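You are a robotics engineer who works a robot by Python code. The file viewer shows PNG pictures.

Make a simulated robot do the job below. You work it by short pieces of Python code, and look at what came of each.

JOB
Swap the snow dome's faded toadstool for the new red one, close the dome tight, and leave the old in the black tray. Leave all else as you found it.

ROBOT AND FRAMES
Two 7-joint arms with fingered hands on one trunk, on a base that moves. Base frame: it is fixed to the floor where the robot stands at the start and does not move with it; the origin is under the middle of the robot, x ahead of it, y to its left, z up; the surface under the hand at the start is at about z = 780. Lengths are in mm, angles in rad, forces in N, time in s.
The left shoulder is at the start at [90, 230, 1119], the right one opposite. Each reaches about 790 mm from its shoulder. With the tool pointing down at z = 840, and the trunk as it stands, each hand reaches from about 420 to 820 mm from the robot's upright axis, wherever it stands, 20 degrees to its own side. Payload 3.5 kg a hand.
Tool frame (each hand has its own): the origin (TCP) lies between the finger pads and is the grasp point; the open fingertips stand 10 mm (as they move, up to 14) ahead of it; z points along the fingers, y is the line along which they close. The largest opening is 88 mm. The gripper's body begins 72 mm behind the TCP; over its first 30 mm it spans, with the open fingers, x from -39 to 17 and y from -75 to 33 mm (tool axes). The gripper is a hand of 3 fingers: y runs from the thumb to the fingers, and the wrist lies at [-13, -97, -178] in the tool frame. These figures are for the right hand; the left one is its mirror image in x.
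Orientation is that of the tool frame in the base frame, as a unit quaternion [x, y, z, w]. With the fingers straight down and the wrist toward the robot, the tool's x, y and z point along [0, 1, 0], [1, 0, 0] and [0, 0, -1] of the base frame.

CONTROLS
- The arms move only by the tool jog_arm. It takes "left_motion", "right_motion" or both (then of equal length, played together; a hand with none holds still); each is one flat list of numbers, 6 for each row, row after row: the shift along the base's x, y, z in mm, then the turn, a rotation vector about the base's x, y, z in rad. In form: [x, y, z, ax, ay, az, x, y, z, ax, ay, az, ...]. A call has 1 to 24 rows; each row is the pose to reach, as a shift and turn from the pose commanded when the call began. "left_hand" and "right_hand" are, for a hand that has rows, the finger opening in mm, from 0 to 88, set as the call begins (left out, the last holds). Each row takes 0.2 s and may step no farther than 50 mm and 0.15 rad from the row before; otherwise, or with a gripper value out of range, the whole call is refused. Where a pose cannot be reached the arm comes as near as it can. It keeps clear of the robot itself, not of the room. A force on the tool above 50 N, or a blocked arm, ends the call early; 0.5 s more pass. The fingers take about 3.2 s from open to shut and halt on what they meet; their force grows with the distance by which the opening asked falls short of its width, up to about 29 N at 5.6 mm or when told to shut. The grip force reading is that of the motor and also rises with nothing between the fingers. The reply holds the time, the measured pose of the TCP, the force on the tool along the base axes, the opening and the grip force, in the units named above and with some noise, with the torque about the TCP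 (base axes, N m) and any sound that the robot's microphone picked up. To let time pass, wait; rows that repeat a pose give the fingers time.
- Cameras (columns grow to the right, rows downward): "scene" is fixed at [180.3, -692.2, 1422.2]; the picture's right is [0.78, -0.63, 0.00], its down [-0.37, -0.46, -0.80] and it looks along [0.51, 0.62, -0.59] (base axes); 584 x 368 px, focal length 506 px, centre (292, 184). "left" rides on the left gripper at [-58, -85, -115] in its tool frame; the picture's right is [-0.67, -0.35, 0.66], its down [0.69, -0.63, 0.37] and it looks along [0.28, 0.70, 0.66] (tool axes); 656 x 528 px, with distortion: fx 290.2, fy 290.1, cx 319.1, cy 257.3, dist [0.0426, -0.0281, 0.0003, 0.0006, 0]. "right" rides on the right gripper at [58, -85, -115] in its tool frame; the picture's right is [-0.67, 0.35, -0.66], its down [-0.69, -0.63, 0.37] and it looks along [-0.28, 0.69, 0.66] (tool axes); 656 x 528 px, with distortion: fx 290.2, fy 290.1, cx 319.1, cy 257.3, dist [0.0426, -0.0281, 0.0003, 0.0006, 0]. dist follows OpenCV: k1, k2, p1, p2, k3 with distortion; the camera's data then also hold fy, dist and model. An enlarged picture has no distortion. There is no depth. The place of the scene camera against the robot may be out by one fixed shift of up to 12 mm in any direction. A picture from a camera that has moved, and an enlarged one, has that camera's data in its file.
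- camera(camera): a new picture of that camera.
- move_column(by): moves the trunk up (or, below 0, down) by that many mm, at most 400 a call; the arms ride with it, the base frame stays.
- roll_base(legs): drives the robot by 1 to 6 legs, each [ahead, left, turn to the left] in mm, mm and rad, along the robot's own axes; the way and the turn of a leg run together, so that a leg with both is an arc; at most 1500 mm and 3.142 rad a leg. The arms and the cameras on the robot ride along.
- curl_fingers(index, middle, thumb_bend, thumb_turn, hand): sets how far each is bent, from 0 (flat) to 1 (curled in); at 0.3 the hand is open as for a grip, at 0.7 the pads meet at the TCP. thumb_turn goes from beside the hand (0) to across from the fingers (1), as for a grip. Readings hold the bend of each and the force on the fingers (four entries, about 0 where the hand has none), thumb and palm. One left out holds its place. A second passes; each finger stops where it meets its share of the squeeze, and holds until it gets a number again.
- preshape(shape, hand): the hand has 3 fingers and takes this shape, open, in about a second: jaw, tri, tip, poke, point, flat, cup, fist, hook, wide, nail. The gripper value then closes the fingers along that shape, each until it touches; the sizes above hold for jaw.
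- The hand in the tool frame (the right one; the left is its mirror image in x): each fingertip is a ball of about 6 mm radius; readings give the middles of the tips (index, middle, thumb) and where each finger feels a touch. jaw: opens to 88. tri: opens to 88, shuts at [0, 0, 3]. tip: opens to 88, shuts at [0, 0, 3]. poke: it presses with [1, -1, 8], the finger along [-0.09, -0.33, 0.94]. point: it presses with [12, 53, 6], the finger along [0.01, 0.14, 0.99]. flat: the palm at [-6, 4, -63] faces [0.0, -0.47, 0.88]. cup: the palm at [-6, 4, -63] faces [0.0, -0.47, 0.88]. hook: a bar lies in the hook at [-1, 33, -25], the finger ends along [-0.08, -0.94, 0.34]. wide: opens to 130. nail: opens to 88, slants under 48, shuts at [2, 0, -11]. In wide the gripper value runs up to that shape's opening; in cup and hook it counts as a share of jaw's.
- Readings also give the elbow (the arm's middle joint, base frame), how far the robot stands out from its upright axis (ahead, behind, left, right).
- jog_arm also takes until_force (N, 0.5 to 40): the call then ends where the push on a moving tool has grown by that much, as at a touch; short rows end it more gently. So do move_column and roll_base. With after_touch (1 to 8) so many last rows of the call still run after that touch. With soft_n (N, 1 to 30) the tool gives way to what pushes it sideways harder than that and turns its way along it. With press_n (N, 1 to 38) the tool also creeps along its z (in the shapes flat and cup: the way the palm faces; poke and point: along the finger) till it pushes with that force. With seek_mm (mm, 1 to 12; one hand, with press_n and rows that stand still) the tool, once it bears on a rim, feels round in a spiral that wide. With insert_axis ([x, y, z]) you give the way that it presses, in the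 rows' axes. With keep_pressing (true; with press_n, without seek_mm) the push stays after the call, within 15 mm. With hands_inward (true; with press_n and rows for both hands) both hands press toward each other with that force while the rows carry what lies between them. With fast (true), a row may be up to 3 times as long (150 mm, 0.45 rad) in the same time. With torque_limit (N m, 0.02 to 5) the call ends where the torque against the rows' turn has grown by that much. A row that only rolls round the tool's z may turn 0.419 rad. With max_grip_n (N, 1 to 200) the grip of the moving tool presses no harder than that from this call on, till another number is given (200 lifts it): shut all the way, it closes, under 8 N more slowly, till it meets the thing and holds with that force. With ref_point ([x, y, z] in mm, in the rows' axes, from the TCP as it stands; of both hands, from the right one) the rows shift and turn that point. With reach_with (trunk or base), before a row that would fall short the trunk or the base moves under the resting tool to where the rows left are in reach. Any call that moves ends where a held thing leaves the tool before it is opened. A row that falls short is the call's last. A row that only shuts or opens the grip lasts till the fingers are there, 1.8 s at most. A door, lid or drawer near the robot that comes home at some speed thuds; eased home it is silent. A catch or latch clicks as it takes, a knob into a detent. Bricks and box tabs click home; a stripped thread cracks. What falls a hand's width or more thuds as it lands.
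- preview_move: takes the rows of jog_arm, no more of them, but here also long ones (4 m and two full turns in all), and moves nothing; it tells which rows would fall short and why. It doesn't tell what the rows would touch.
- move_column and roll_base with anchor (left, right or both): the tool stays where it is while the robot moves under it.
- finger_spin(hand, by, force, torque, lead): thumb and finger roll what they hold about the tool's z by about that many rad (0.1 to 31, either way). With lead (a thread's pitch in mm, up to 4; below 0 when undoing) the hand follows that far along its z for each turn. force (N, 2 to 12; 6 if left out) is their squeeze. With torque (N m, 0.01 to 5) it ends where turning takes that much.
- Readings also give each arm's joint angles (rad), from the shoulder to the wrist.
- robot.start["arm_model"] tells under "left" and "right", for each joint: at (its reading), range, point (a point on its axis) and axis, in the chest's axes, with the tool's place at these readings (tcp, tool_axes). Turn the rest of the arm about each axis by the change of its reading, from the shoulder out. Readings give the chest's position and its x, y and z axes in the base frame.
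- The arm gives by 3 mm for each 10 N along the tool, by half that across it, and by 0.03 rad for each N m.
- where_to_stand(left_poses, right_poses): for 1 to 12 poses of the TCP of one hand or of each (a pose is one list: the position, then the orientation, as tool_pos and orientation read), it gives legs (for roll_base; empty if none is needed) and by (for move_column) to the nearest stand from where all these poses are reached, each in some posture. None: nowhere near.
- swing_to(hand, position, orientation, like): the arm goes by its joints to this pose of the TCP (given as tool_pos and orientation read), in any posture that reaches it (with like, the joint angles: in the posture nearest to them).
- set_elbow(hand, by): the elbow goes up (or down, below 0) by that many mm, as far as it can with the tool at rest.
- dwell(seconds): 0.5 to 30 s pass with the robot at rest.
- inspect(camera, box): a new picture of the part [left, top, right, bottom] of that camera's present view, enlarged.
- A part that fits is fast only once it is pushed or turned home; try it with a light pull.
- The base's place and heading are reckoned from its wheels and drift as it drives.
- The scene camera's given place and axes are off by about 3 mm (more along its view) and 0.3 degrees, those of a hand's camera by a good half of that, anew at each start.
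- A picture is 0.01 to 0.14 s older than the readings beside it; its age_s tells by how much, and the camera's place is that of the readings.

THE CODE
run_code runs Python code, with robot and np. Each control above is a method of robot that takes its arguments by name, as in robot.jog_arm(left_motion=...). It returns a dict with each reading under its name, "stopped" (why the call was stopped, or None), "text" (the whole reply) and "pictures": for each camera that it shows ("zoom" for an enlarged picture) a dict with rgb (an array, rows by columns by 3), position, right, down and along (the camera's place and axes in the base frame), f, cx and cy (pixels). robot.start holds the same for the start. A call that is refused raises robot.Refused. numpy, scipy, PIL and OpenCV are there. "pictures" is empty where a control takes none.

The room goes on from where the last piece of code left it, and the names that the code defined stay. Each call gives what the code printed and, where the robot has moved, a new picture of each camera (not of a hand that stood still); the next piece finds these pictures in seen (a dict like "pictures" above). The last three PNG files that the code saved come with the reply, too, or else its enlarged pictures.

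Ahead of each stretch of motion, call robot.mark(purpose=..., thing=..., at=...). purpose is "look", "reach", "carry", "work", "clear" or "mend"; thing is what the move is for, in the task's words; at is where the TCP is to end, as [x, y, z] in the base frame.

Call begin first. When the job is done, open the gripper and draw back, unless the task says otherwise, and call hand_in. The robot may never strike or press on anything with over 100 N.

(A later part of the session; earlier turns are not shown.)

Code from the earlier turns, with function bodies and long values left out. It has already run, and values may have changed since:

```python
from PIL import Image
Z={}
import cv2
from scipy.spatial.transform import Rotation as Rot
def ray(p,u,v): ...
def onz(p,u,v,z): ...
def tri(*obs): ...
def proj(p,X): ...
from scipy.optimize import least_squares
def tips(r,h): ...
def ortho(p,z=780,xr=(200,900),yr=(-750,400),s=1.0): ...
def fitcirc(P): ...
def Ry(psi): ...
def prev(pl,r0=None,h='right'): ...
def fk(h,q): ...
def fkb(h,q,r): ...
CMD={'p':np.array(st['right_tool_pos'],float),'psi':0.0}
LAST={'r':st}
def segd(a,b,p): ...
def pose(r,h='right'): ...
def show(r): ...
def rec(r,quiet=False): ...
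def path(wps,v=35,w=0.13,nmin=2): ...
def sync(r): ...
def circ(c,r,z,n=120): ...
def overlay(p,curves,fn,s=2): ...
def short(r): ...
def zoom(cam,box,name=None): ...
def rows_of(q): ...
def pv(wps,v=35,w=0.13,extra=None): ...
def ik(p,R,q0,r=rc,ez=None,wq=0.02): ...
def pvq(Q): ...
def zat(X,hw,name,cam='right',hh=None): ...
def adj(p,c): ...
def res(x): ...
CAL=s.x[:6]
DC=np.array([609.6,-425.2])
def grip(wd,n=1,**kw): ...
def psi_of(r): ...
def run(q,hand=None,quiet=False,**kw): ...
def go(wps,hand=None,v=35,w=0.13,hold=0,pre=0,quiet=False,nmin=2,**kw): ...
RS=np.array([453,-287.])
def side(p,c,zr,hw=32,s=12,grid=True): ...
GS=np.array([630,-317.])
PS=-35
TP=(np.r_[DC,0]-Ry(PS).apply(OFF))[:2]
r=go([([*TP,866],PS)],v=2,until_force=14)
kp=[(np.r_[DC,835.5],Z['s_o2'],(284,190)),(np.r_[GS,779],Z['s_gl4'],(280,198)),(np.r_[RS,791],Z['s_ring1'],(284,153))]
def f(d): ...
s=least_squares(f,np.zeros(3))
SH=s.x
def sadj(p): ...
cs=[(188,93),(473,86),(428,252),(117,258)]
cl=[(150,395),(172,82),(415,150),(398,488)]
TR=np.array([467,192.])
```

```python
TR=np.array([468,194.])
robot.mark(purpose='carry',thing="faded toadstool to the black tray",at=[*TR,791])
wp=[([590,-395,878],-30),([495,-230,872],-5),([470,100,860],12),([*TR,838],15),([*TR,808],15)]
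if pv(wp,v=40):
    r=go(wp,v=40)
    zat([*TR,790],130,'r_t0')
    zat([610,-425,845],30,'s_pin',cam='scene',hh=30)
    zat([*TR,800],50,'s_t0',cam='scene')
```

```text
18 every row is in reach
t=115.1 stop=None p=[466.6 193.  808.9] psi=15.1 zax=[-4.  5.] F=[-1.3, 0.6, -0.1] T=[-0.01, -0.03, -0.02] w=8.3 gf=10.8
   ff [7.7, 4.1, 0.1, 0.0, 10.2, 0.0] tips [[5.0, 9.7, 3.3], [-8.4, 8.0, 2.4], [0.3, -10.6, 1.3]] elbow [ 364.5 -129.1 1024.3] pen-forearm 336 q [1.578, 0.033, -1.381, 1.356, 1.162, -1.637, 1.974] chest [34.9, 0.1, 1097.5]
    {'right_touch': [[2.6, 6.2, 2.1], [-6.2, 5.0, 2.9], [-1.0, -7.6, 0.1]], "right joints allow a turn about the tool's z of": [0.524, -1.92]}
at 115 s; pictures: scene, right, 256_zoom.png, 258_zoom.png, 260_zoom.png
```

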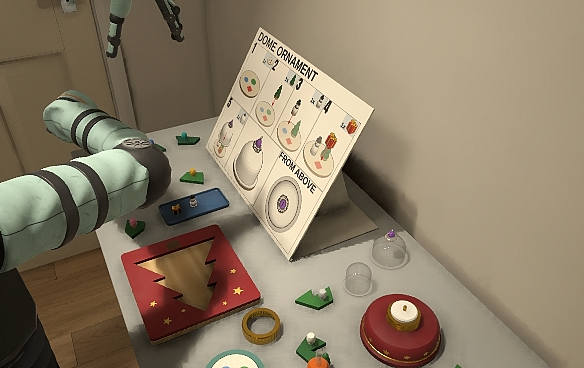

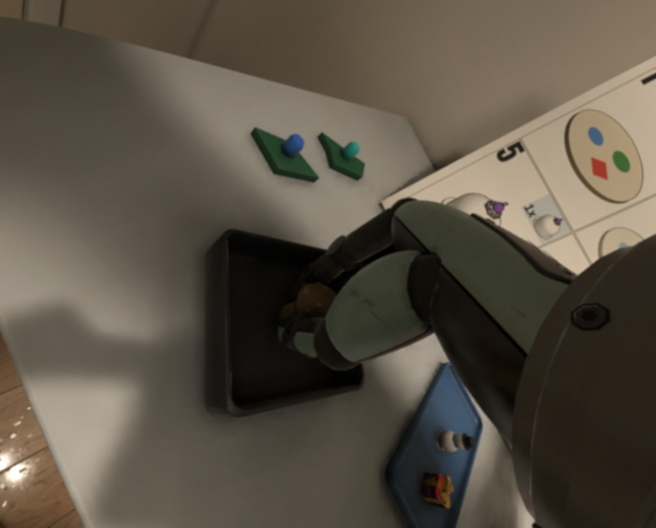

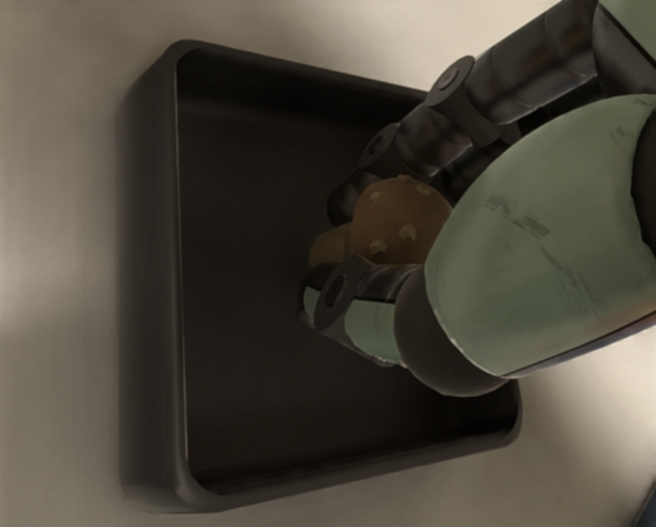

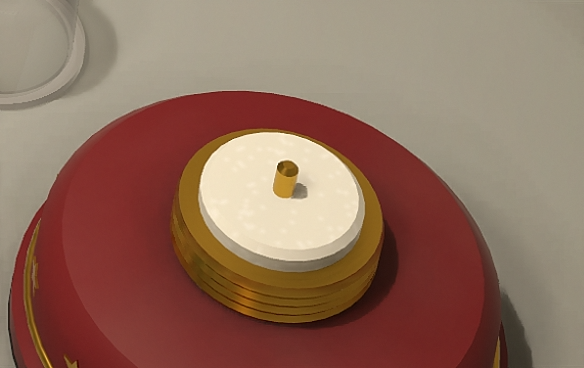

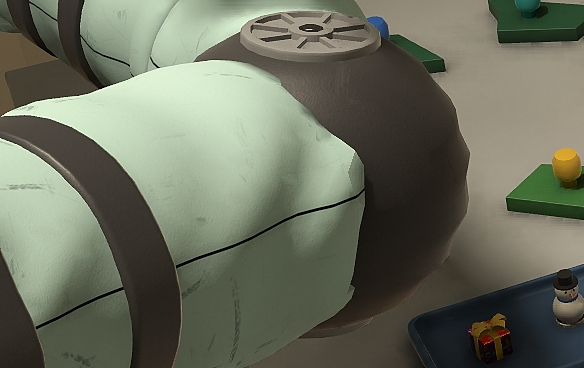

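```python
print([onz(adj(Z['r_t0'],CAL),*c,800) for c in [(172,38),(180,512),(525,435)]])
r=go([([*TR,786],15)],v=2,until_force=2.5)
print(CMD)
if r['stopped']:
    robot.mark(purpose='clear',thing="faded toadstool",at=[*TR,835])
    r=go([([*TR,835],15)],hand=38,pre=7,v=14)
    zat([*TR,790],110,'r_t1')
```

```text
[array([461.25, 252.19, 800.  ]), array([409.68, 184.01, 800.  ]), array([478.36, 133.56, 800.  ])]
t=117.6 stop=stopped in row 10 (right hand): the force on the tool changed by as much as was asked; the commanded pose now lies on the row's line, as far along as the tool got p=[466.  194.2 794.6] psi=15.1 zax=[-4.  5.] F=[1.2, 0.3, 0.5] T=[0.0, -0.03, -0.01] w=8.2 gf=15.2
   ff [9.2, 3.8, 0.0, 0.0, 12.9, 0.0] tips [[5.3, 7.9, 3.0], [-8.4, 8.0, 2.4], [0.3, -10.6, 1.3]] elbow [ 363.1 -128.9 1016.3] pen-forearm 335 q [1.553, 0.021, -1.396, 1.33, 1.127, -1.609, 1.963] chest [34.9, 0.1, 1097.5]
    {'right_touch': [[3.1, 4.8, 1.8], [-6.9, 4.8, 3.6], [-1.0, -7.5, 0.1]], "right joints allow a turn about the tool's z of": [0.524, -1.92], 'stopped in row 10 (right hand)': "the force on the tool changed by as much as was asked; the commanded pose now lies on the row's line, as far along as the tool got"}
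{'p': array([468.  , 194.  , 794.61]), 'psi': 15.0}
t=121.0 stop=None p=[467.8 192.8 835.9] psi=14.9 zax=[-2.  4.] F=[0.3, -0.5, -0.4] T=[0.01, 0.03, -0.02] w=37.1 gf=0.0
   ff [0.1, 0.1, 0.1, 0.0, 0.0, 0.1] tips [[4.8, 25.4, 3.0], [-11.1, 24.0, 2.0], [0.1, -25.1, 1.8]] elbow [ 370.4 -128.8 1039.3] pen-forearm 339 q [1.609, 0.051, -1.33, 1.388, 1.216, -1.7, 1.977] chest [34.8, 0.1, 1097.6]
    {"right joints allow a turn about the tool's z of": [0.524, -1.92]}
at 121 s; pictures: scene, right, 265_zoom.png
```

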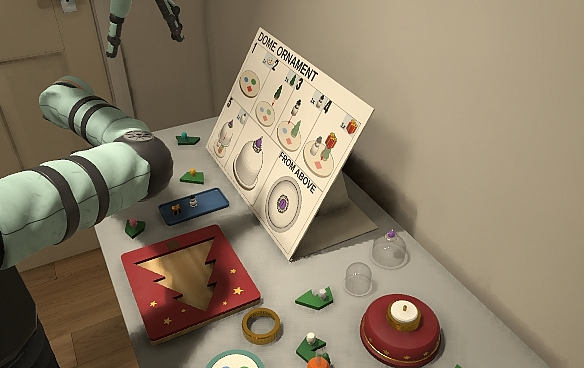

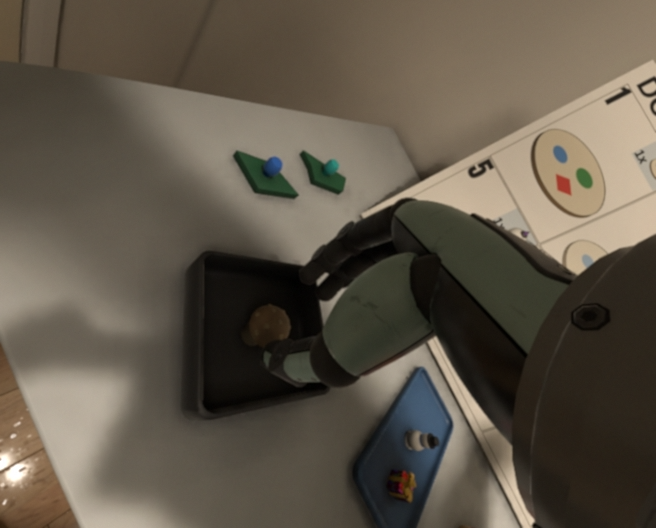

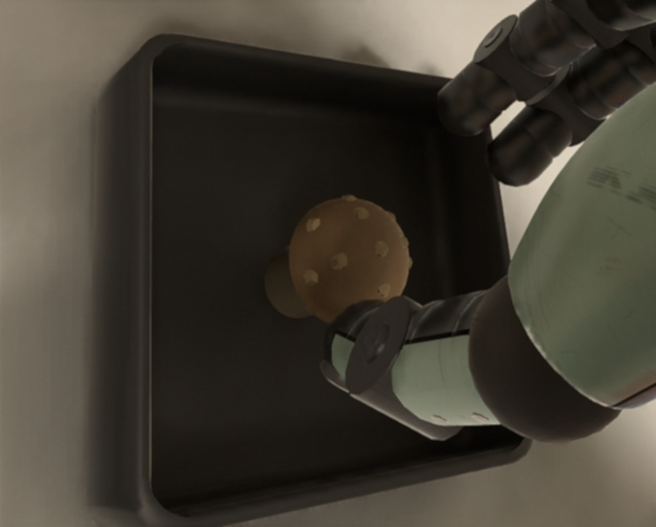

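```python
rc=LAST['r'];PEN=np.array([403,-459,966.]);PENB=np.array([403,-459,780.])
NT=np.array([479.8,-455.7])
for psi in (-100,-90,-80,-70,-60,60,75,90,105):
  for ez in (1040,1090,1140):
    q0=np.array([1.3,1.3,-1.3,1.9,1.3,-1.9,2.8]) if psi<0 else np.array([1.2,1.3,-1.2,1.5,2.4,-1.2,-0.9])
    q,e=ik(np.r_[NT,791],Ry(psi),q0,r=rc,ez=ez);P,t,M=fkb('right',q,rc)
    print(psi,ez,q,'%.1f'%e,P[3],'fore %.0f wrist %.0f cam %.0f'%(segd(P[3],P[5],PEN),segd(PEN,PENB,P[5]),segd(PEN,PENB,t+M@[58,-85,-115])))
Image.fromarray(side(adj(Z['h1'],CAL),PEN,(770,990),hw=50,s=4)).save('a.png')
print('top dot',tri((adj(Z['r_new'],CAL),413,236),(adj(Z['r_new2'],CAL),380,247),(adj(Z['r_new3'],CAL),376,264)))
print('dish corner',tri((adj(Z['r_new'],CAL),119,312),(adj(Z['r_new2'],CAL),222,412),(adj(Z['r_new3'],CAL),262,497)))
```

```text
-100 1040 [ 1.92  1.21 -2.4   1.68  1.83 -1.41  3.  ] 0.3 [ 309.13 -431.45 1184.51] fore 107 wrist 130 cam 167
-100 1090 [ 1.92  1.21 -2.4   1.68  1.83 -1.4   3.  ] 0.2 [ 309.47 -430.91 1184.98] fore 107 wrist 130 cam 167
-100 1140 [ 1.93  1.2  -2.41  1.68  1.83 -1.4   3.  ] 0.1 [ 309.81 -430.37 1185.45] fore 107 wrist 130 cam 167
-90 1040 [ 0.87  1.31 -0.9   1.76  1.59 -2.15  2.97] 0.0 [ 226.85 -499.27 1040.01] fore 61 wrist 119 cam 161
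-90 1090 [ 1.18  1.4  -1.34  1.77  1.61 -1.92  2.96] 0.0 [ 245.27 -495.3  1090.  ] fore 70 wrist 119 cam 161
-90 1140 [ 1.58  1.39 -1.89  1.77  1.63 -1.66  2.95] 0.0 [ 269.13 -477.31 1139.99] fore 84 wrist 119 cam 161
-80 1040 [ 0.79  1.34 -0.84  1.82  1.46 -2.03  2.76] 0.0 [ 212.29 -506.42 1040.01] fore 63 wrist 108 cam 154
-80 1090 [ 1.11  1.44 -1.28  1.83  1.48 -1.82  2.79] 0.0 [ 231.22 -503.09 1090.  ] fore 69 wrist 108 cam 154
-80 1140 [ 1.55  1.44 -1.86  1.83  1.49 -1.58  2.81] 0.0 [ 255.79 -486.32 1139.99] fore 80 wrist 108 cam 154
-70 1040 [ 0.7   1.37 -0.76  1.87  1.33 -1.9   2.55] 0.0 [ 196.66 -513.11 1040.01] fore 64 wrist 96 cam 145
-70 1090 [ 1.03  1.48 -1.21  1.89  1.35 -1.71  2.61] 0.0 [ 216.05 -510.48 1090.  ] fore 68 wrist 96 cam 145
-70 1140 [ 1.5   1.49 -1.82  1.89  1.35 -1.49  2.66] 0.0 [ 241.42 -494.95 1139.99] fore 75 wrist 96 cam 145
-60 1040 [ 0.61  1.4  -0.68  1.91  1.22 -1.75  2.33] 0.0 [ 180.39 -519.07 1040.01] fore 63 wrist 83 cam 136
-60 1090 [ 0.93  1.52 -1.12  1.93  1.23 -1.58  2.41] 0.0 [ 200.14 -517.22 1090.  ] fore 65 wrist 83 cam 136
-60 1140 [ 1.45  1.54 -1.78  1.93  1.22 -1.38  2.5 ] 0.0 [ 226.3  -502.93 1139.99] fore 69 wrist 83 cam 136
60 1040 [ 0.5   1.41 -0.49  1.37  2.44 -1.24 -0.92] 0.0 [ 164.79 -523.87 1040.01] fore 85 wrist 95 cam 44
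60 1090 [ 0.81  1.55 -1.03  1.39  2.69 -1.04 -1.15] 0.0 [ 182.72 -523.48 1090.  ] fore 86 wrist 95 cam 44
60 1140 [ 1.1   1.59 -1.44  1.4   2.86 -0.96 -1.29] 0.0 [ 196.55 -518.16 1115.17] fore 86 wrist 95 cam 44
75 1040 [ 0.66  1.37 -0.64  1.24  2.58 -1.47 -1.11] 0.0 [ 191.06 -515.26 1040.01] fore 87 wrist 113 cam 64
75 1090 [ 1.    1.5  -1.24  1.26  2.84 -1.27 -1.34] 0.0 [ 209.33 -513.46 1090.  ] fore 90 wrist 113 cam 64
75 1140 [ 1.03  1.5  -1.28  1.26  2.86 -1.26 -1.36] 0.0 [ 210.93 -512.84 1093.21] fore 90 wrist 113 cam 64
90 1040 [ 0.81  1.32 -0.77  1.11  2.68 -1.7  -1.26] 0.0 [ 218.42 -503.51 1040.01] fore 82 wrist 129 cam 84
90 1090 [ 1.03  1.4  -1.2   1.12  2.86 -1.55 -1.42] 0.0 [ 230.05 -502.8  1074.87] fore 86 wrist 129 cam 84
90 1140 [ 1.03  1.41 -1.2   1.12  2.86 -1.55 -1.42] 0.1 [ 230.04 -502.81 1074.95] fore 86 wrist 129 cam 84
105 1040 [ 0.94  1.26 -0.89  0.99  2.75 -1.93 -1.38] 0.0 [ 244.56 -489.23 1040.01] fore 71 wrist 144 cam 103
105 1090 [ 1.07  1.31 -1.16  1.    2.86 -1.82 -1.49] 0.0 [ 251.03 -489.19 1061.36] fore 76 wrist 143 cam 103
105 1140 [ 1.07  1.31 -1.16  1.    2.86 -1.82 -1.49] 0.1 [ 251.01 -489.22 1061.44] fore 76 wrist 143 cam 103
top dot (array([ 480.36, -455.58,  811.25]), [0.9657805307640143, 0.5588039978430974, 0.41279099065611224])
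dish corner (array([ 452.09, -430.46,  782.93]), [1.2063264244915393, 0.9945597869834493, 0.22268755792103972])
at 121 s; pictures: a.png
```

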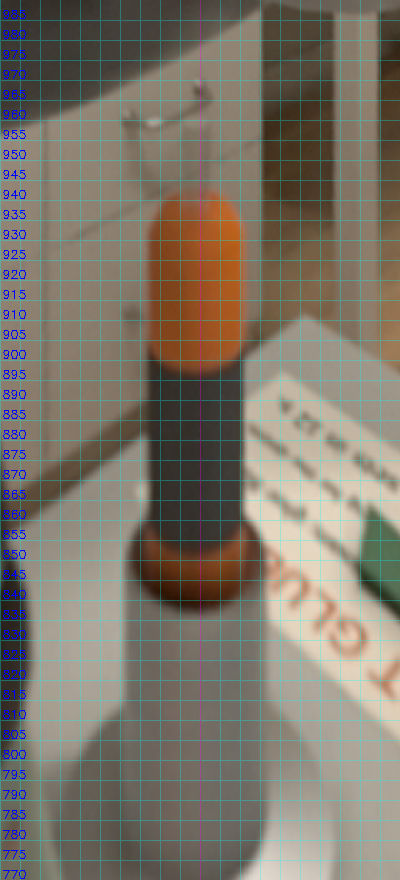

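```python
PN=-80;OFFN=np.array([-2.0,0.5,0])
NT=np.array([480.1,-455.6]);TN=(np.r_[NT,0]-Ry(PN).apply(OFFN))[:2];print(TN)
robot.mark(purpose='reach',thing="new red toadstool",at=[*TN,791])
wp=[([475,80,862],0),([492,-250,878],-52),([485,-420,868],-77),([*TN,830],PN)]
if pv(wp,v=40,extra=[([*TN,790],PN)]):
    r=go(wp,v=40,hand=33)
    zat([*NT,795],70,'r_n0')
    zat([403,-459,980],70,'s_n0',cam='scene')
    P,t,M=fkb('right',r['right_joint angles'],r);print(P[3:],segd(P[4],P[5],PEN))
```

```text
[ 481.98 -454.76]
18 every row is in reach
t=125.6 stop=None p=[ 481.3 -454.6  830.1] psi=-80.1 zax=[-0.  2.] F=[-0.5, -0.6, -0.6] T=[0.01, -0.03, 0.0] w=33.7 gf=0.2
   ff [0.0, 0.0, 0.0, 0.1, 0.0, 0.0] tips [[5.1, 22.2, 3.1], [-9.7, 21.9, 3.0], [-0.3, -23.5, 1.7]] elbow [ 227.3 -500.4 1125.4] pen-forearm 95 q [1.309, 1.517, -1.424, 1.901, 1.59, -1.843, 2.798] chest [33.9, -1.0, 1097.1]
    {"right joints allow a turn about the tool's z of": [0.175, -1.396]}
[[ 227.5  -504.57 1125.13]
 [ 310.63 -473.86 1088.32]
 [ 448.43 -360.85 1010.75]
 [ 454.16 -393.47  966.75]] 92.72847932856546
at 126 s; pictures: scene, right, 270_zoom.png, 272_zoom.png
```

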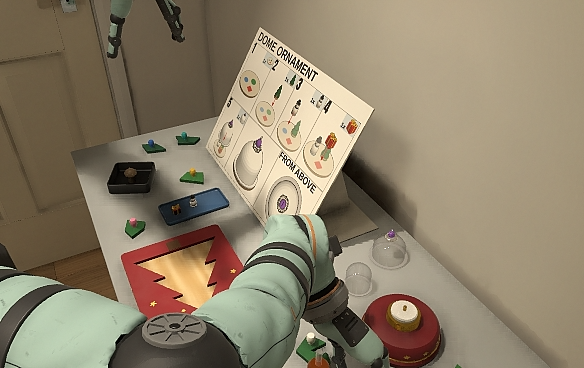

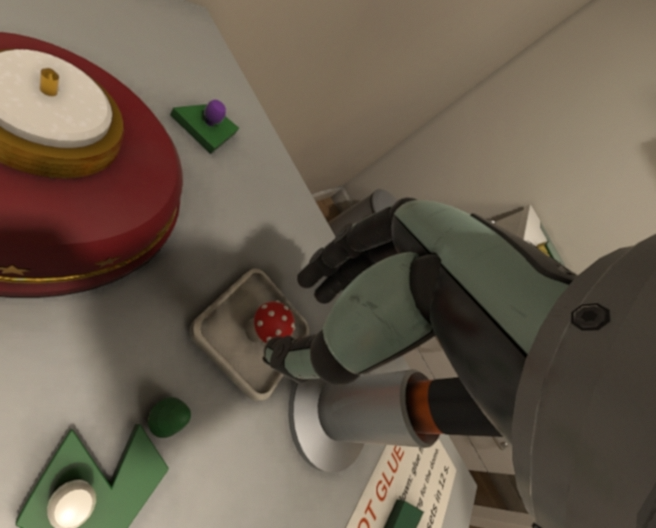

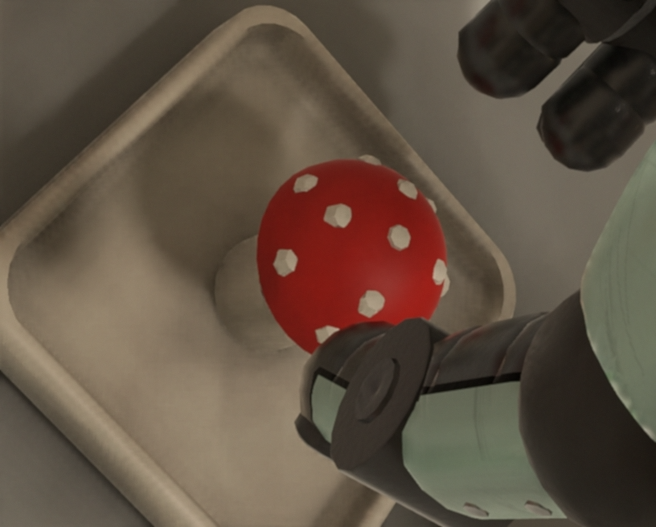

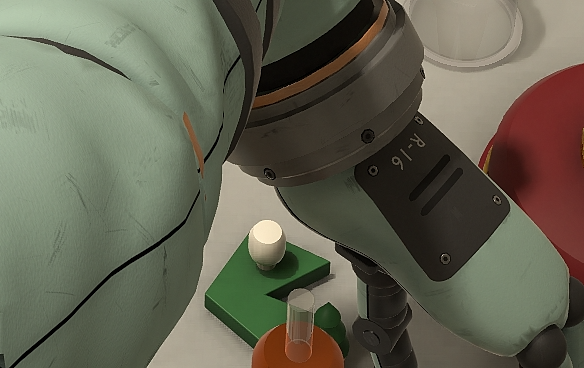

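```python
def camR(p): return np.array([p['right'],p['down'],p['along']]).T
Ts=[];Ms=[]
for k,p in Z.items():
    if k.startswith('r_') and 'r' in p:
        t,R=pose(p['r']);Ts.append(R.inv().apply(p['position']-t));Ms.append(R.inv()*Rot.from_matrix(camR(p)))
Ts=np.array(Ts);CT=Ts.mean(0);CM=Rot.concatenate(Ms).mean();print(CT,Ts.std(0),np.std([(m*CM.inv()).as_rotvec() for m in Ms],0)*1000)
def intool(p):
    q=dict(p);q['position']=CT.copy();q['right'],q['down'],q['along']=CM.as_matrix().T;return adj(q,CAL)
p=adj(Z['r_n0'],CAL)
print(onz(p,399,237,811.5),tri((p,399,237),(adj(Z['r_new'],CAL),413,236),(adj(Z['r_new2'],CAL),380,247),(adj(Z['r_new3'],CAL),376,264)))
foot=[(246,238),(230,248),(219,266),(215,290),(220,314),(233,334),(252,347)]
for z in (778,780,782): print(z,fitcirc([onz(p,u,v,z) for u,v in foot]))
footo=[(238,238),(225,254),(218,278),(219,303),(229,327),(246,346),(270,356)]
print('old in tool',fitcirc([onz(intool(Z['r_o0']),u,v,11.5) for u,v in footo]))
overlay(p,[circ(NT,7.5,779.5),circ(NT,12.5,799),circ(NT,1,811.5)],'a.png')
zat([610,-425,838],45,'r_pin')
overlay(adj(Z['r_pin'],CAL),[circ(DC,2,835.5),circ(DC,2,843),circ(DC,19.5,833)],'b.png')
```

```text
[  57.8   -85.45 -115.12] [1.16 0.78 0.71] [0.95 1.83 1.4 ]
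[ 479.62 -454.68  811.5 ] (array([ 480.1 , -455.29,  811.45]), [0.7305342943887071, 0.7939425340687922, 0.7232579395419775, 0.7116323846066042])
778 (array([ 478.74, -455.97]), np.float64(7.817569178129889), np.float64(0.06495621657332151))
780 (array([ 479.24, -454.83]), np.float64(7.723966116382957), np.float64(0.06417846831693641))
782 (array([ 479.75, -453.69]), np.float64(7.630363054604105), np.float64(0.06340072007913022))
old in tool (array([ 0.93, -1.92]), np.float64(7.34289959260493), np.float64(0.06767990379428213))
at 126 s; pictures: a.png, b.png
```

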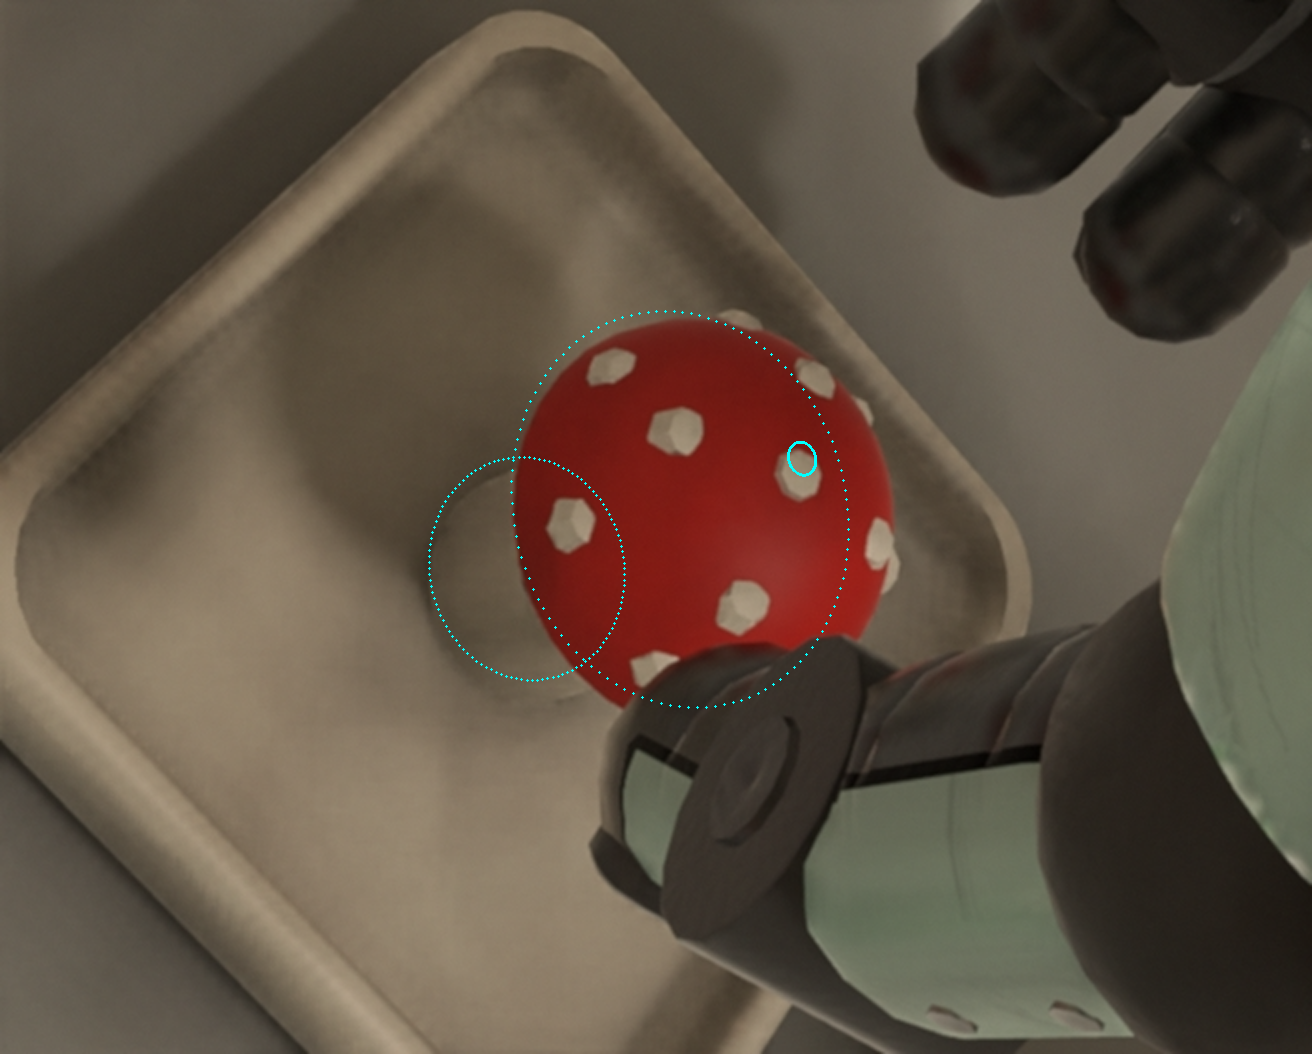

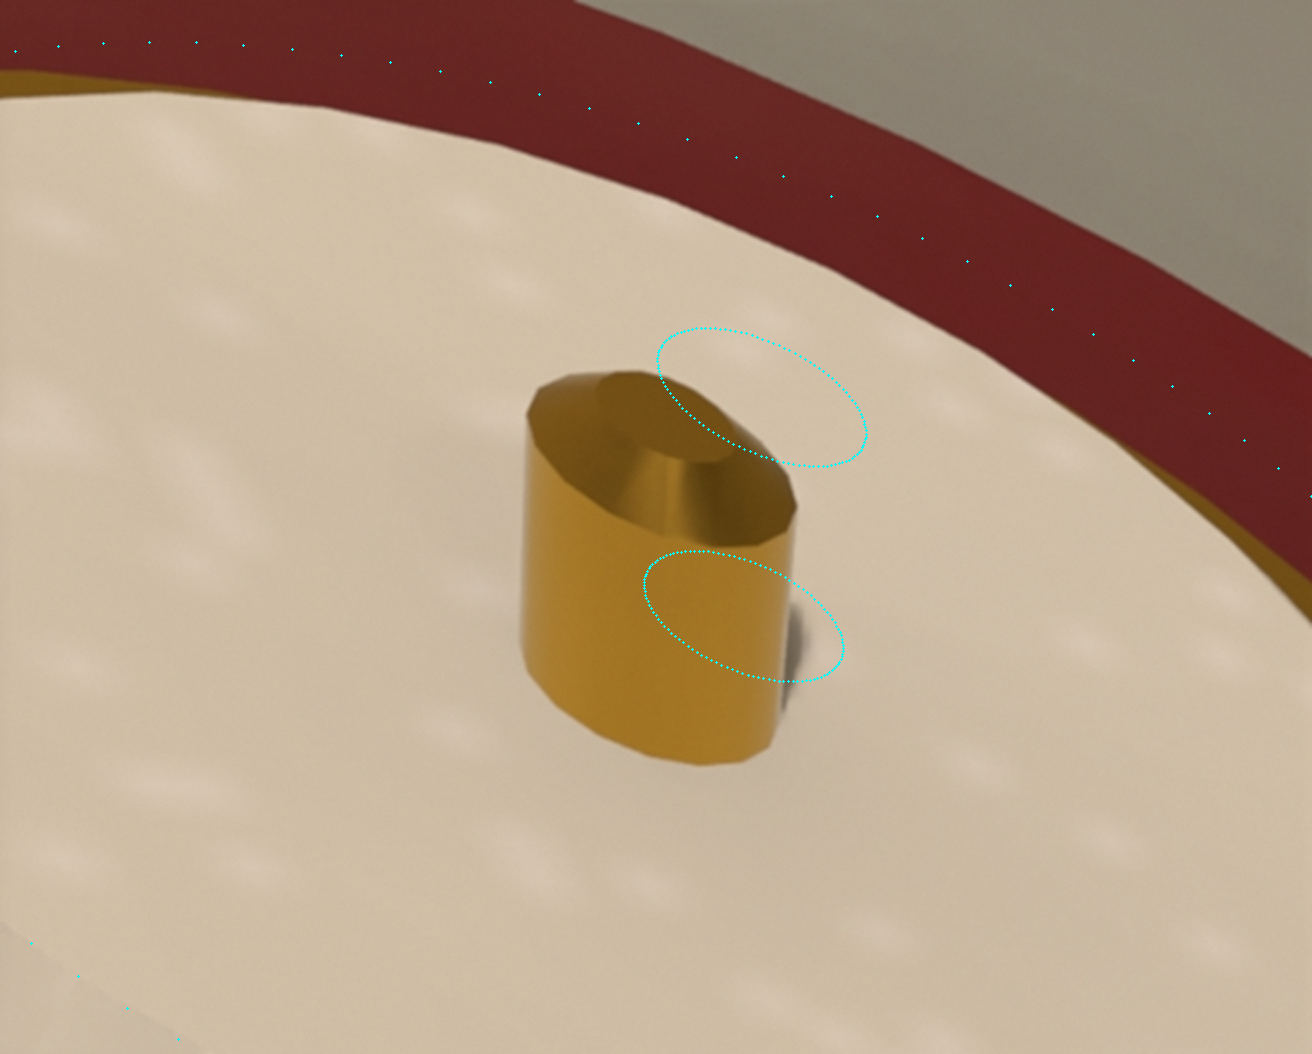

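```python
TN=np.array([481.8,-454.4])
r=go([([*TN,791.3],PN)],v=6,until_force=3)
zat([*NT,795],70,'r_n1')
zat([403,-459,980],70,'s_n1',cam='scene')
pt=intool(Z['r_n1'])
overlay(pt,[circ(OFFN,7.5,12),circ(OFFN,12.5,12-19.5),circ(OFFN,1,12-32.3)],'a.png',s=1)
Image.fromarray(Z['s_n1']['rgb']).save('b.png')
```

```text
t=127.7 stop=stopped in row 7 (right hand): the force on the tool changed by as much as was asked; the commanded pose now lies on the row's line, as far along as the tool got p=[ 484.1 -454.4  798.9] psi=-80.1 zax=[-2.  4.] F=[0.2, 0.2, 0.5] T=[-0.01, 0.0, -0.02] w=33.4 gf=0.0
   ff [0.1, 0.1, 0.1, 0.1, 0.0, 0.0] tips [[5.1, 22.2, 3.1], [-9.7, 21.9, 3.0], [-0.3, -23.5, 1.7]] elbow [ 238.  -501.3 1108.8] pen-forearm 76 q [1.257, 1.464, -1.436, 1.857, 1.517, -1.787, 2.805] chest [35.4, -2.5, 1097.6]
    {"right joints allow a turn about the tool's z of": [0.175, -1.396], 'stopped in row 7 (right hand)': "the force on the tool changed by as much as was asked; the commanded pose now lies on the row's line, as far along as the tool got"}
at 128 s; pictures: scene, right, a.png, b.png
```

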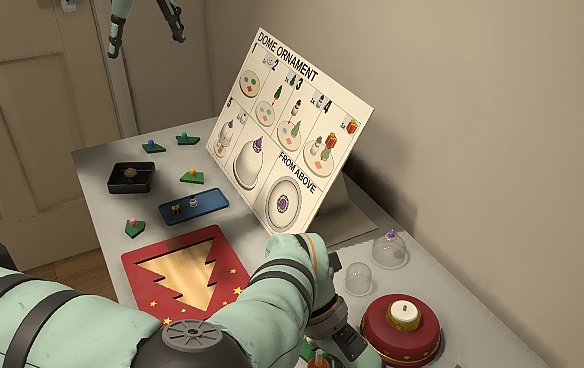

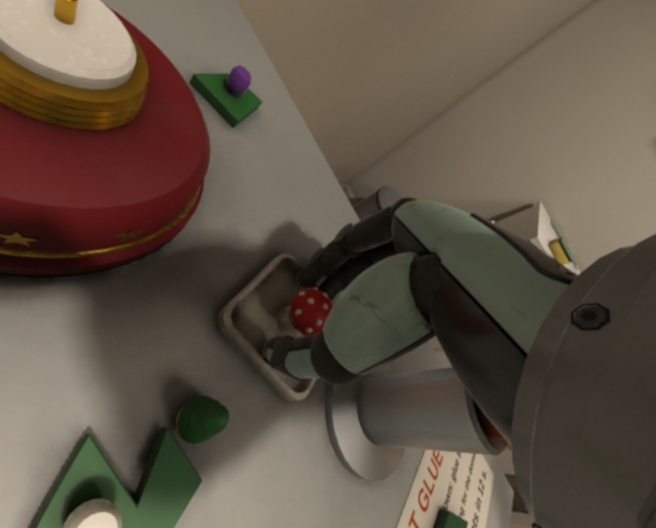

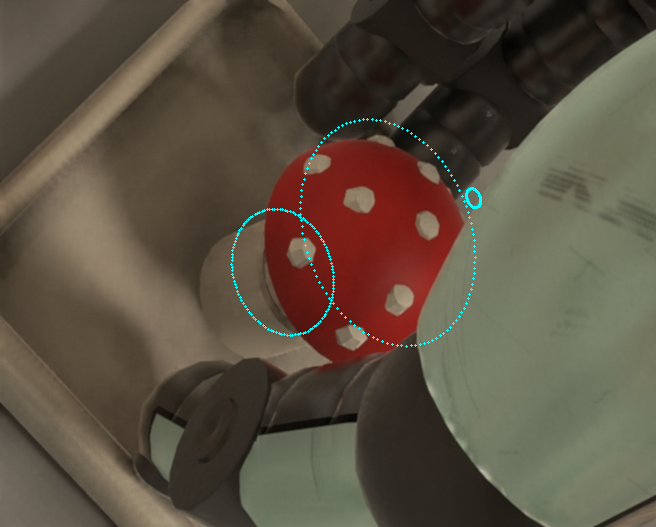

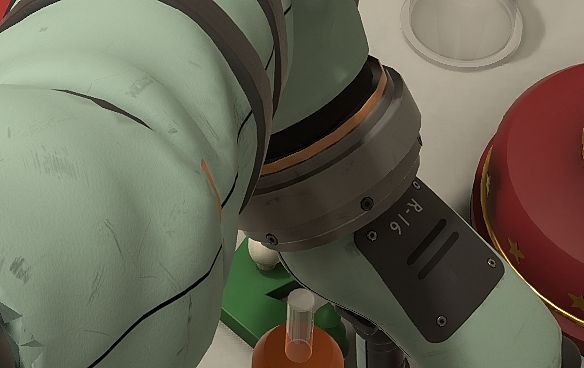

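```python
print(CMD)
zoom('right',[205,240,365,410],'r_n2')
p=adj(Z['r_n2'],CAL);p0_=adj(Z['r_n0_full'],CAL);p1_=adj(Z['r_n1_full'],CAL)
ims=[]
for z in (783,788):
    ims.append(np.hstack([(255*(ortho(q,z=z,xr=(435,525),yr=(-500,-410),s=4)/255.)**0.7).astype('u1') for q in (adj(Z['r_new'],CAL),adj(Z['r_new2'],CAL),adj(Z['r_new3'],CAL),p)]))
im=np.vstack(ims)
r=LAST['r'];T=tips(r,'right');print(T)
for i in range(4):
  for j in range(2):
    for t in T: cv2.circle(im,(int((-410-t[1])*4)+360*i,int((525-t[0])*4)+360*j),26,(0,255,0),1)
Image.fromarray(im).save('a.png')
Image.fromarray((255*(Z['r_n2']['rgb']/255.)**0.65).astype('u1')).resize((1312,1054),Image.BICUBIC).save('b.png')
print(tri((adj(Z['r_n1'],CAL),427,225),(adj(Z['r_n0'],CAL),399,237)),onz(adj(Z['r_n1'],CAL),427,225,811.5),onz(intool(Z['r_n1']),427,225,-12.6))
```

```text
{'p': array([ 481.84, -454.47,  798.94]), 'psi': -80.0}
[[ 492.92 -475.39  795.7 ]
 [ 478.29 -477.63  795.82]
 [ 479.77 -431.29  797.3 ]]
(array([ 480.37, -453.52,  813.3 ]), [0.21868485452977005, 0.21868485452978634]) [ 479.78 -455.31  811.5 ] [ -2.85   0.09 -12.6 ]
at 128 s; pictures: a.png, b.png
```

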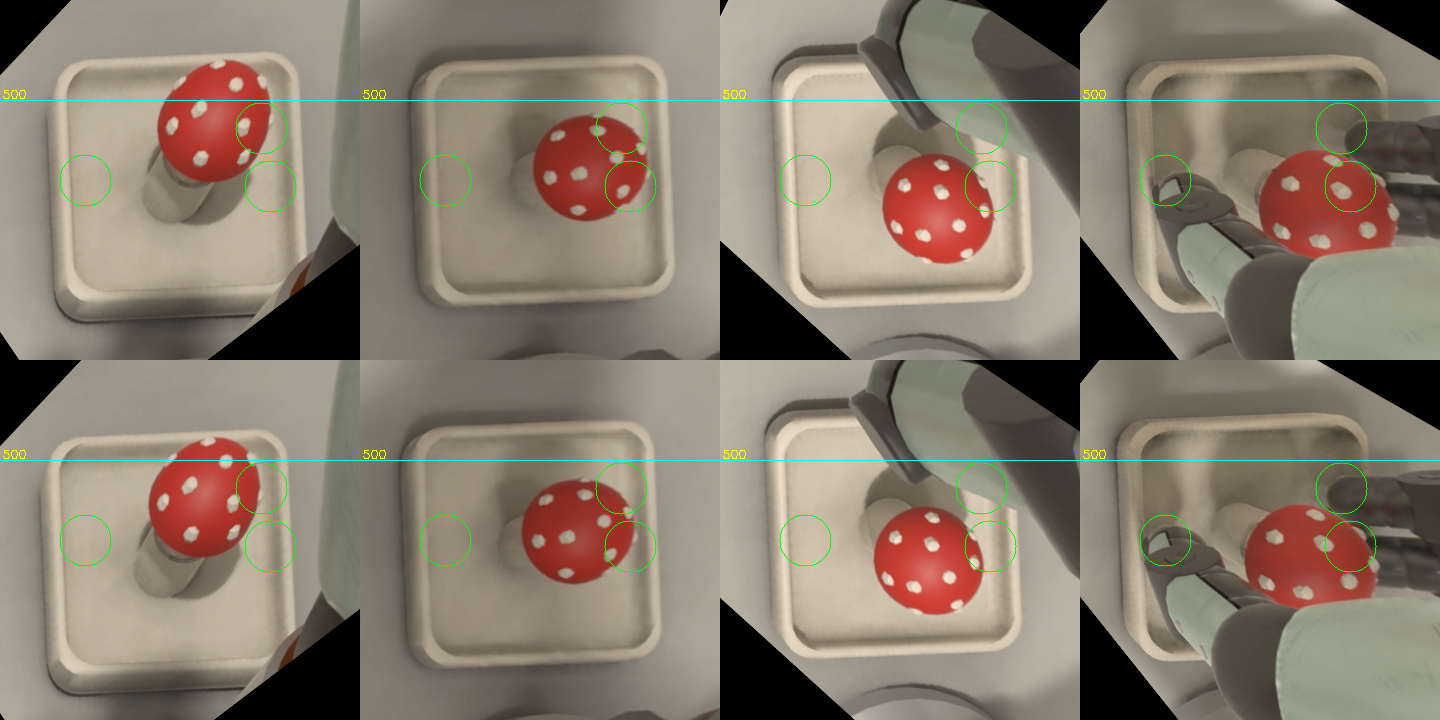

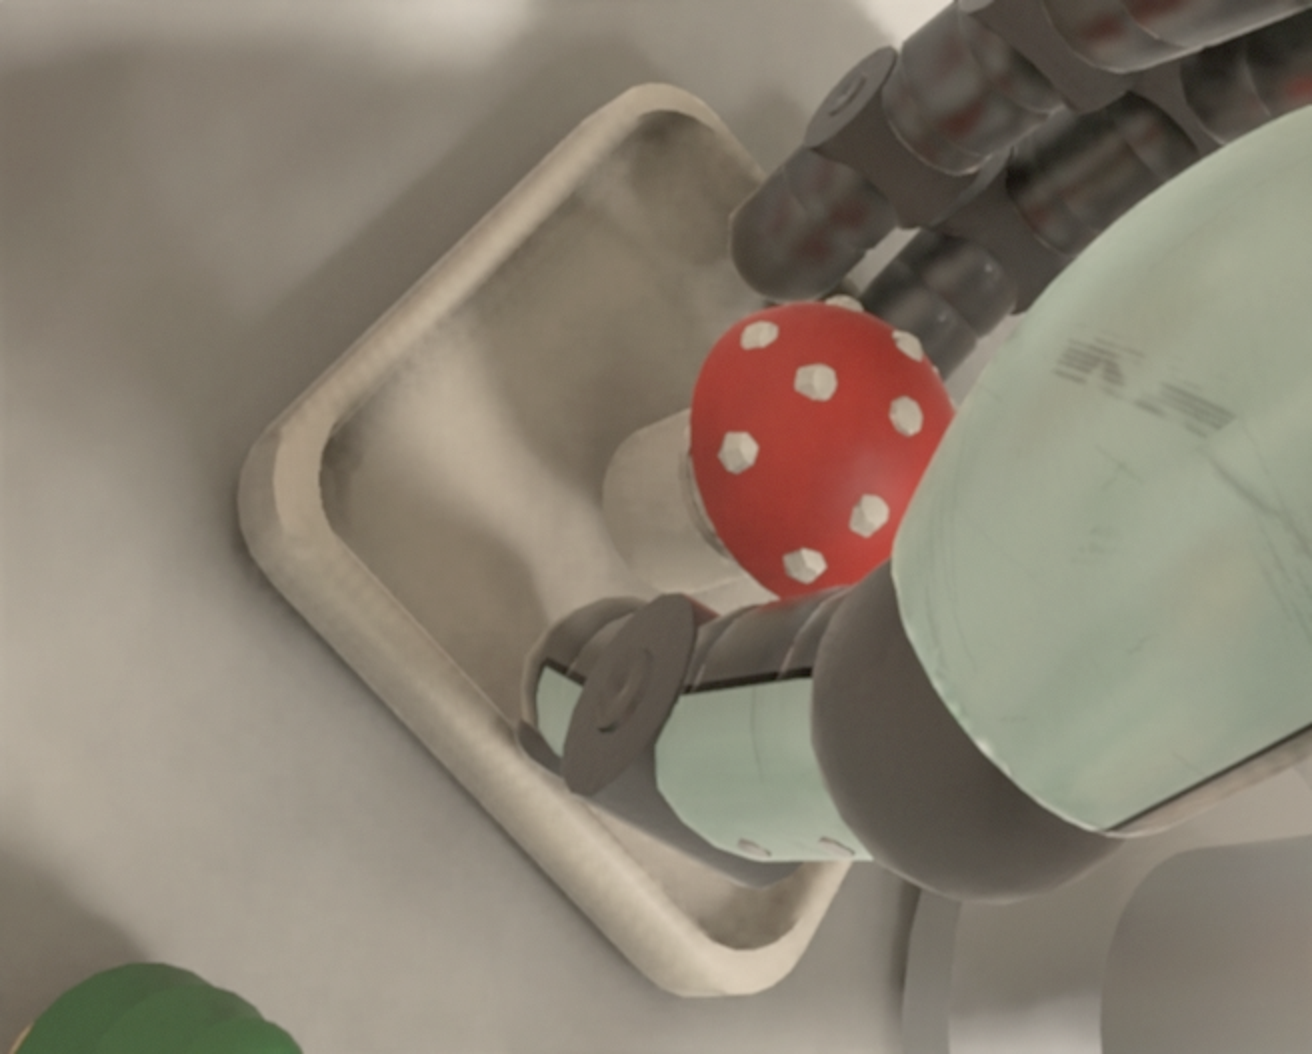

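```python
TN=np.array([481.5,-454.7])
r=go([([*TN,791.5],PN)],v=2,until_force=4.5,hand=28)
zat([*NT,795],70,'r_n3')
print(onz(intool(Z['r_n3']),427,225,-20))
if not r['stopped']:
    r=grip(0,n=2,max_grip_n=16)
    zat([*NT,795],70,'r_n4')
```

```text
t=129.6 stop=stopped in row 5 (right hand): the force on the tool changed by as much as was asked; the commanded pose now lies on the row's line, as far along as the tool got p=[ 480.9 -455.6  794.3] psi=-80.1 zax=[-0.  2.] F=[-1.6, 0.0, 2.2] T=[-0.05, 0.02, -0.04] w=27.6 gf=0.1
   ff [0.0, 2.5, 0.0, 0.1, 0.9, 0.0] tips [[4.3, 20.3, 2.6], [-9.7, 19.4, 2.6], [0.1, -20.2, 1.8]] elbow [ 237.2 -501.  1107.1] pen-forearm 74 q [1.246, 1.459, -1.438, 1.857, 1.504, -1.782, 2.812] chest [34.0, -1.0, 1097.4]
    {'right_touch': [None, [-9.1, 27.0, 4.7], [2.3, -25.7, 4.8]], "right joints allow a turn about the tool's z of": [0.175, -1.396], 'stopped in row 5 (right hand)': "the force on the tool changed by as much as was asked; the commanded pose now lies on the row's line, as far along as the tool got"}
[  2.36  -4.44 -20.  ]
at 130 s; pictures: scene, right, 285_zoom.png
```

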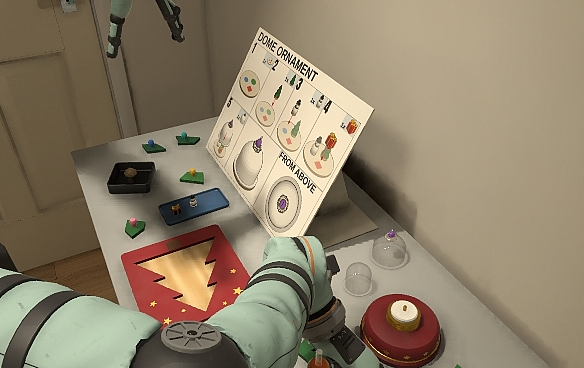

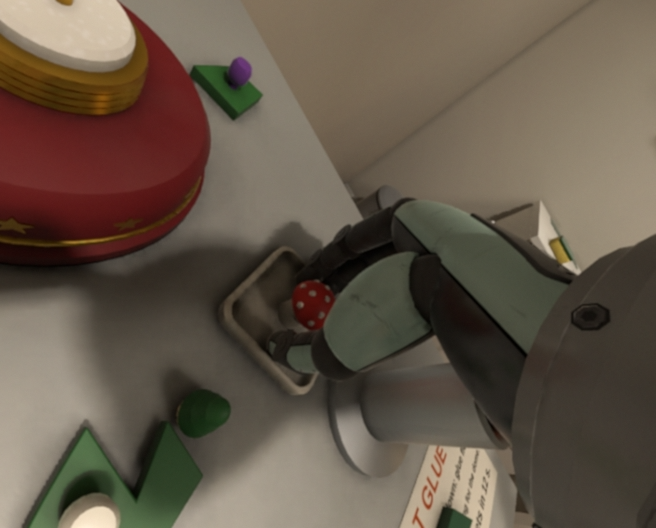

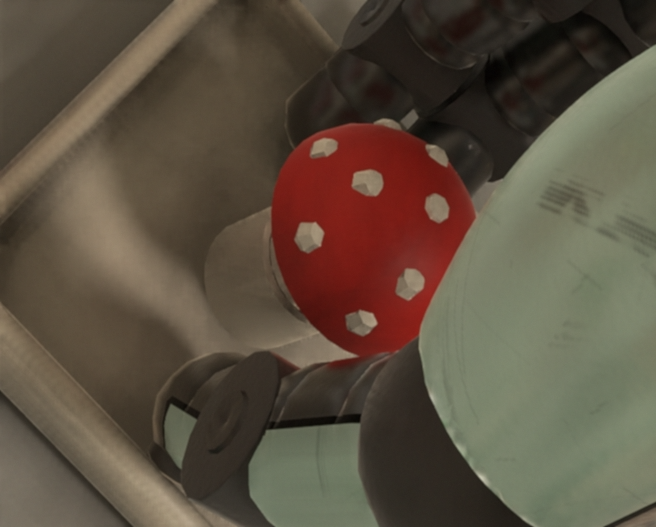

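```python
def ball(p,c,r=6.2):
    c=np.array(c,float);d=c-p['position'];d/=np.linalg.norm(d);e=np.cross(d,[0,0,1]);e/=np.linalg.norm(e);f=np.cross(d,e)
    a=np.linspace(0,2*np.pi,60);return c+r*(np.cos(a)[:,None]*e+np.sin(a)[:,None]*f)
def bright(p,g=0.6):
    q=dict(p);q['rgb']=(255*(p['rgb']/255.)**g).astype('u1');return q
pt=intool(Z['r_n0']);overlay(bright(pt),[ball(pt,c) for c in Z['r_n0']['r']['right_fingertips']],'a.png',s=1)
pt=intool(Z['r_t1']);overlay(bright(pt),[ball(pt,c) for c in Z['r_t1']['r']['right_fingertips']],'b.png',s=1)
ps=sadj(Z['s_o0']);overlay(bright(ps),[ball(ps,c) for c in tips(Z['s_o0']['r'],'right')]+[circ(DC,7.5,835.5),circ(DC,12.5,855)],'c.png',s=2)
```

```text
at 130 s; pictures: a.png, b.png, c.png
```

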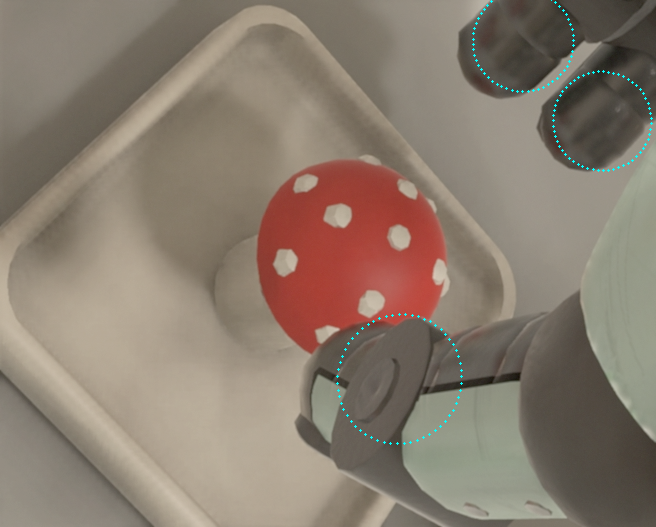

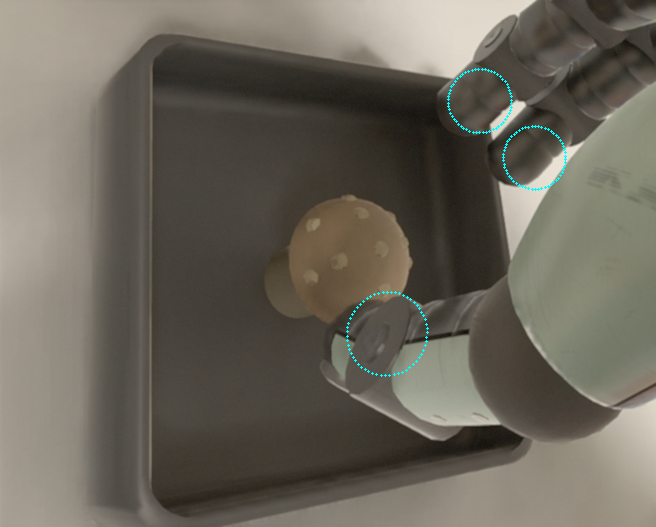

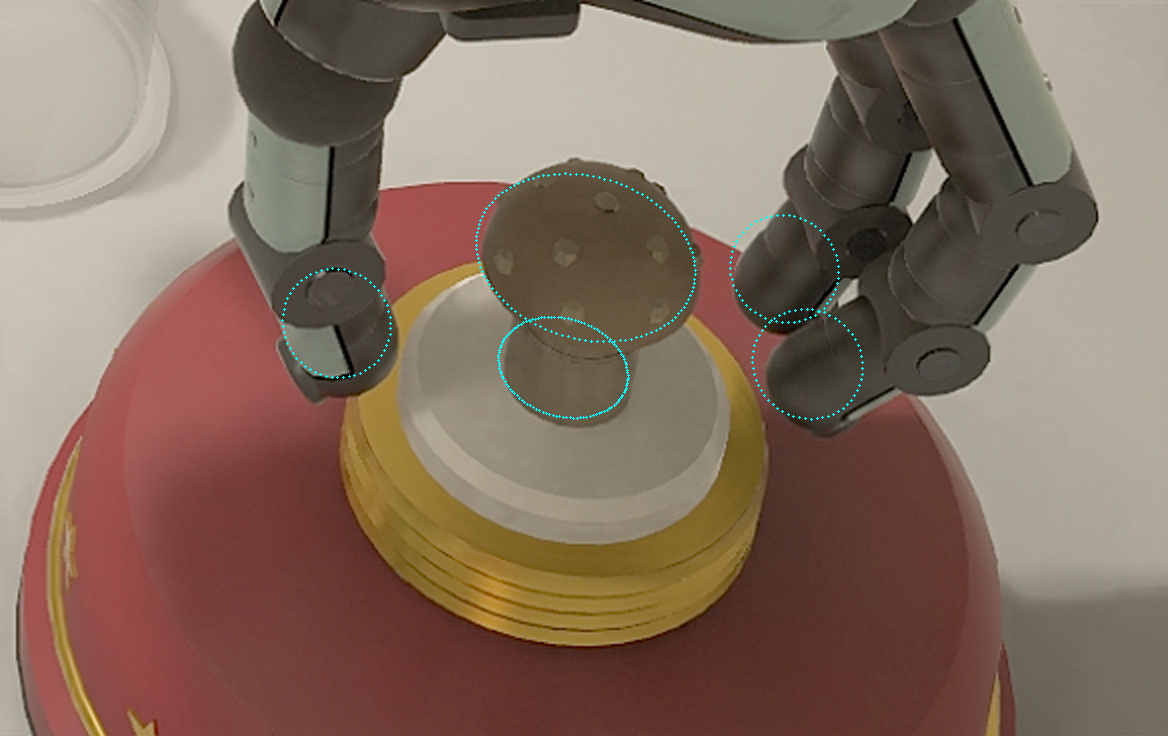

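```python
r=grip(0,n=2,max_grip_n=16)
zat([*NT,795],70,'r_n4')
print(CMD)
if r['right_finger forces'][4]>5:
    robot.mark(purpose='carry',thing="new red toadstool to the pin in the snow dome",at=[*TP,847])
    r=go([([*TN,825],PN)],v=8)
    zoom('right',[235,255,375,367],'r_n5')
```

```text
t=131.2 stop=None p=[ 480.9 -455.6  793.8] psi=-80.1 zax=[-0.  2.] F=[0.1, 0.1, -0.6] T=[0.0, 0.01, -0.02] w=6.8 gf=15.3
   ff [10.3, 4.8, 0.1, 0.0, 14.9, 0.0] tips [[5.9, 9.8, 2.9], [-10.2, 7.5, 2.9], [-0.4, -9.4, 2.5]] elbow [ 237.2 -501.  1107.1] pen-forearm 73 q [1.244, 1.459, -1.438, 1.857, 1.503, -1.778, 2.812] chest [34.2, -1.2, 1097.4]
    {'left_mean force': [0.05, -0.04, 0.2], 'right_mean force': [0.11, -0.14, 1.39], 'right_touch': [[4.2, 7.8, 4.0], [-7.2, 5.3, 2.4], [-0.4, -6.2, -0.4]], "right joints allow a turn about the tool's z of": [0.175, -1.396]}
{'p': array([ 481.62, -454.62,  794.23]), 'psi': -80.0}
t=132.5 stop=None p=[ 480.7 -455.3  825.9] psi=-80.1 zax=[-0.  2.] F=[-0.3, -0.1, -0.1] T=[0.01, 0.01, -0.01] w=6.7 gf=16.3
   ff [10.1, 4.6, 0.0, 0.1, 14.6, 0.0] tips [[5.9, 9.8, 2.9], [-10.2, 7.5, 2.9], [-0.4, -9.4, 2.5]] elbow [ 225.8 -504.5 1121.9] pen-forearm 91 q [1.293, 1.506, -1.415, 1.897, 1.578, -1.84, 2.805] chest [34.1, -1.2, 1097.5]
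    {'right_touch': [[4.7, 7.3, 3.1], [-6.8, 5.6, 3.0], [0.1, -6.2, 1.2]], "right joints allow a turn about the tool's z of": [0.175, -1.396]}
at 133 s; pictures: scene, right, 289_zoom.png, 291_zoom.png
```

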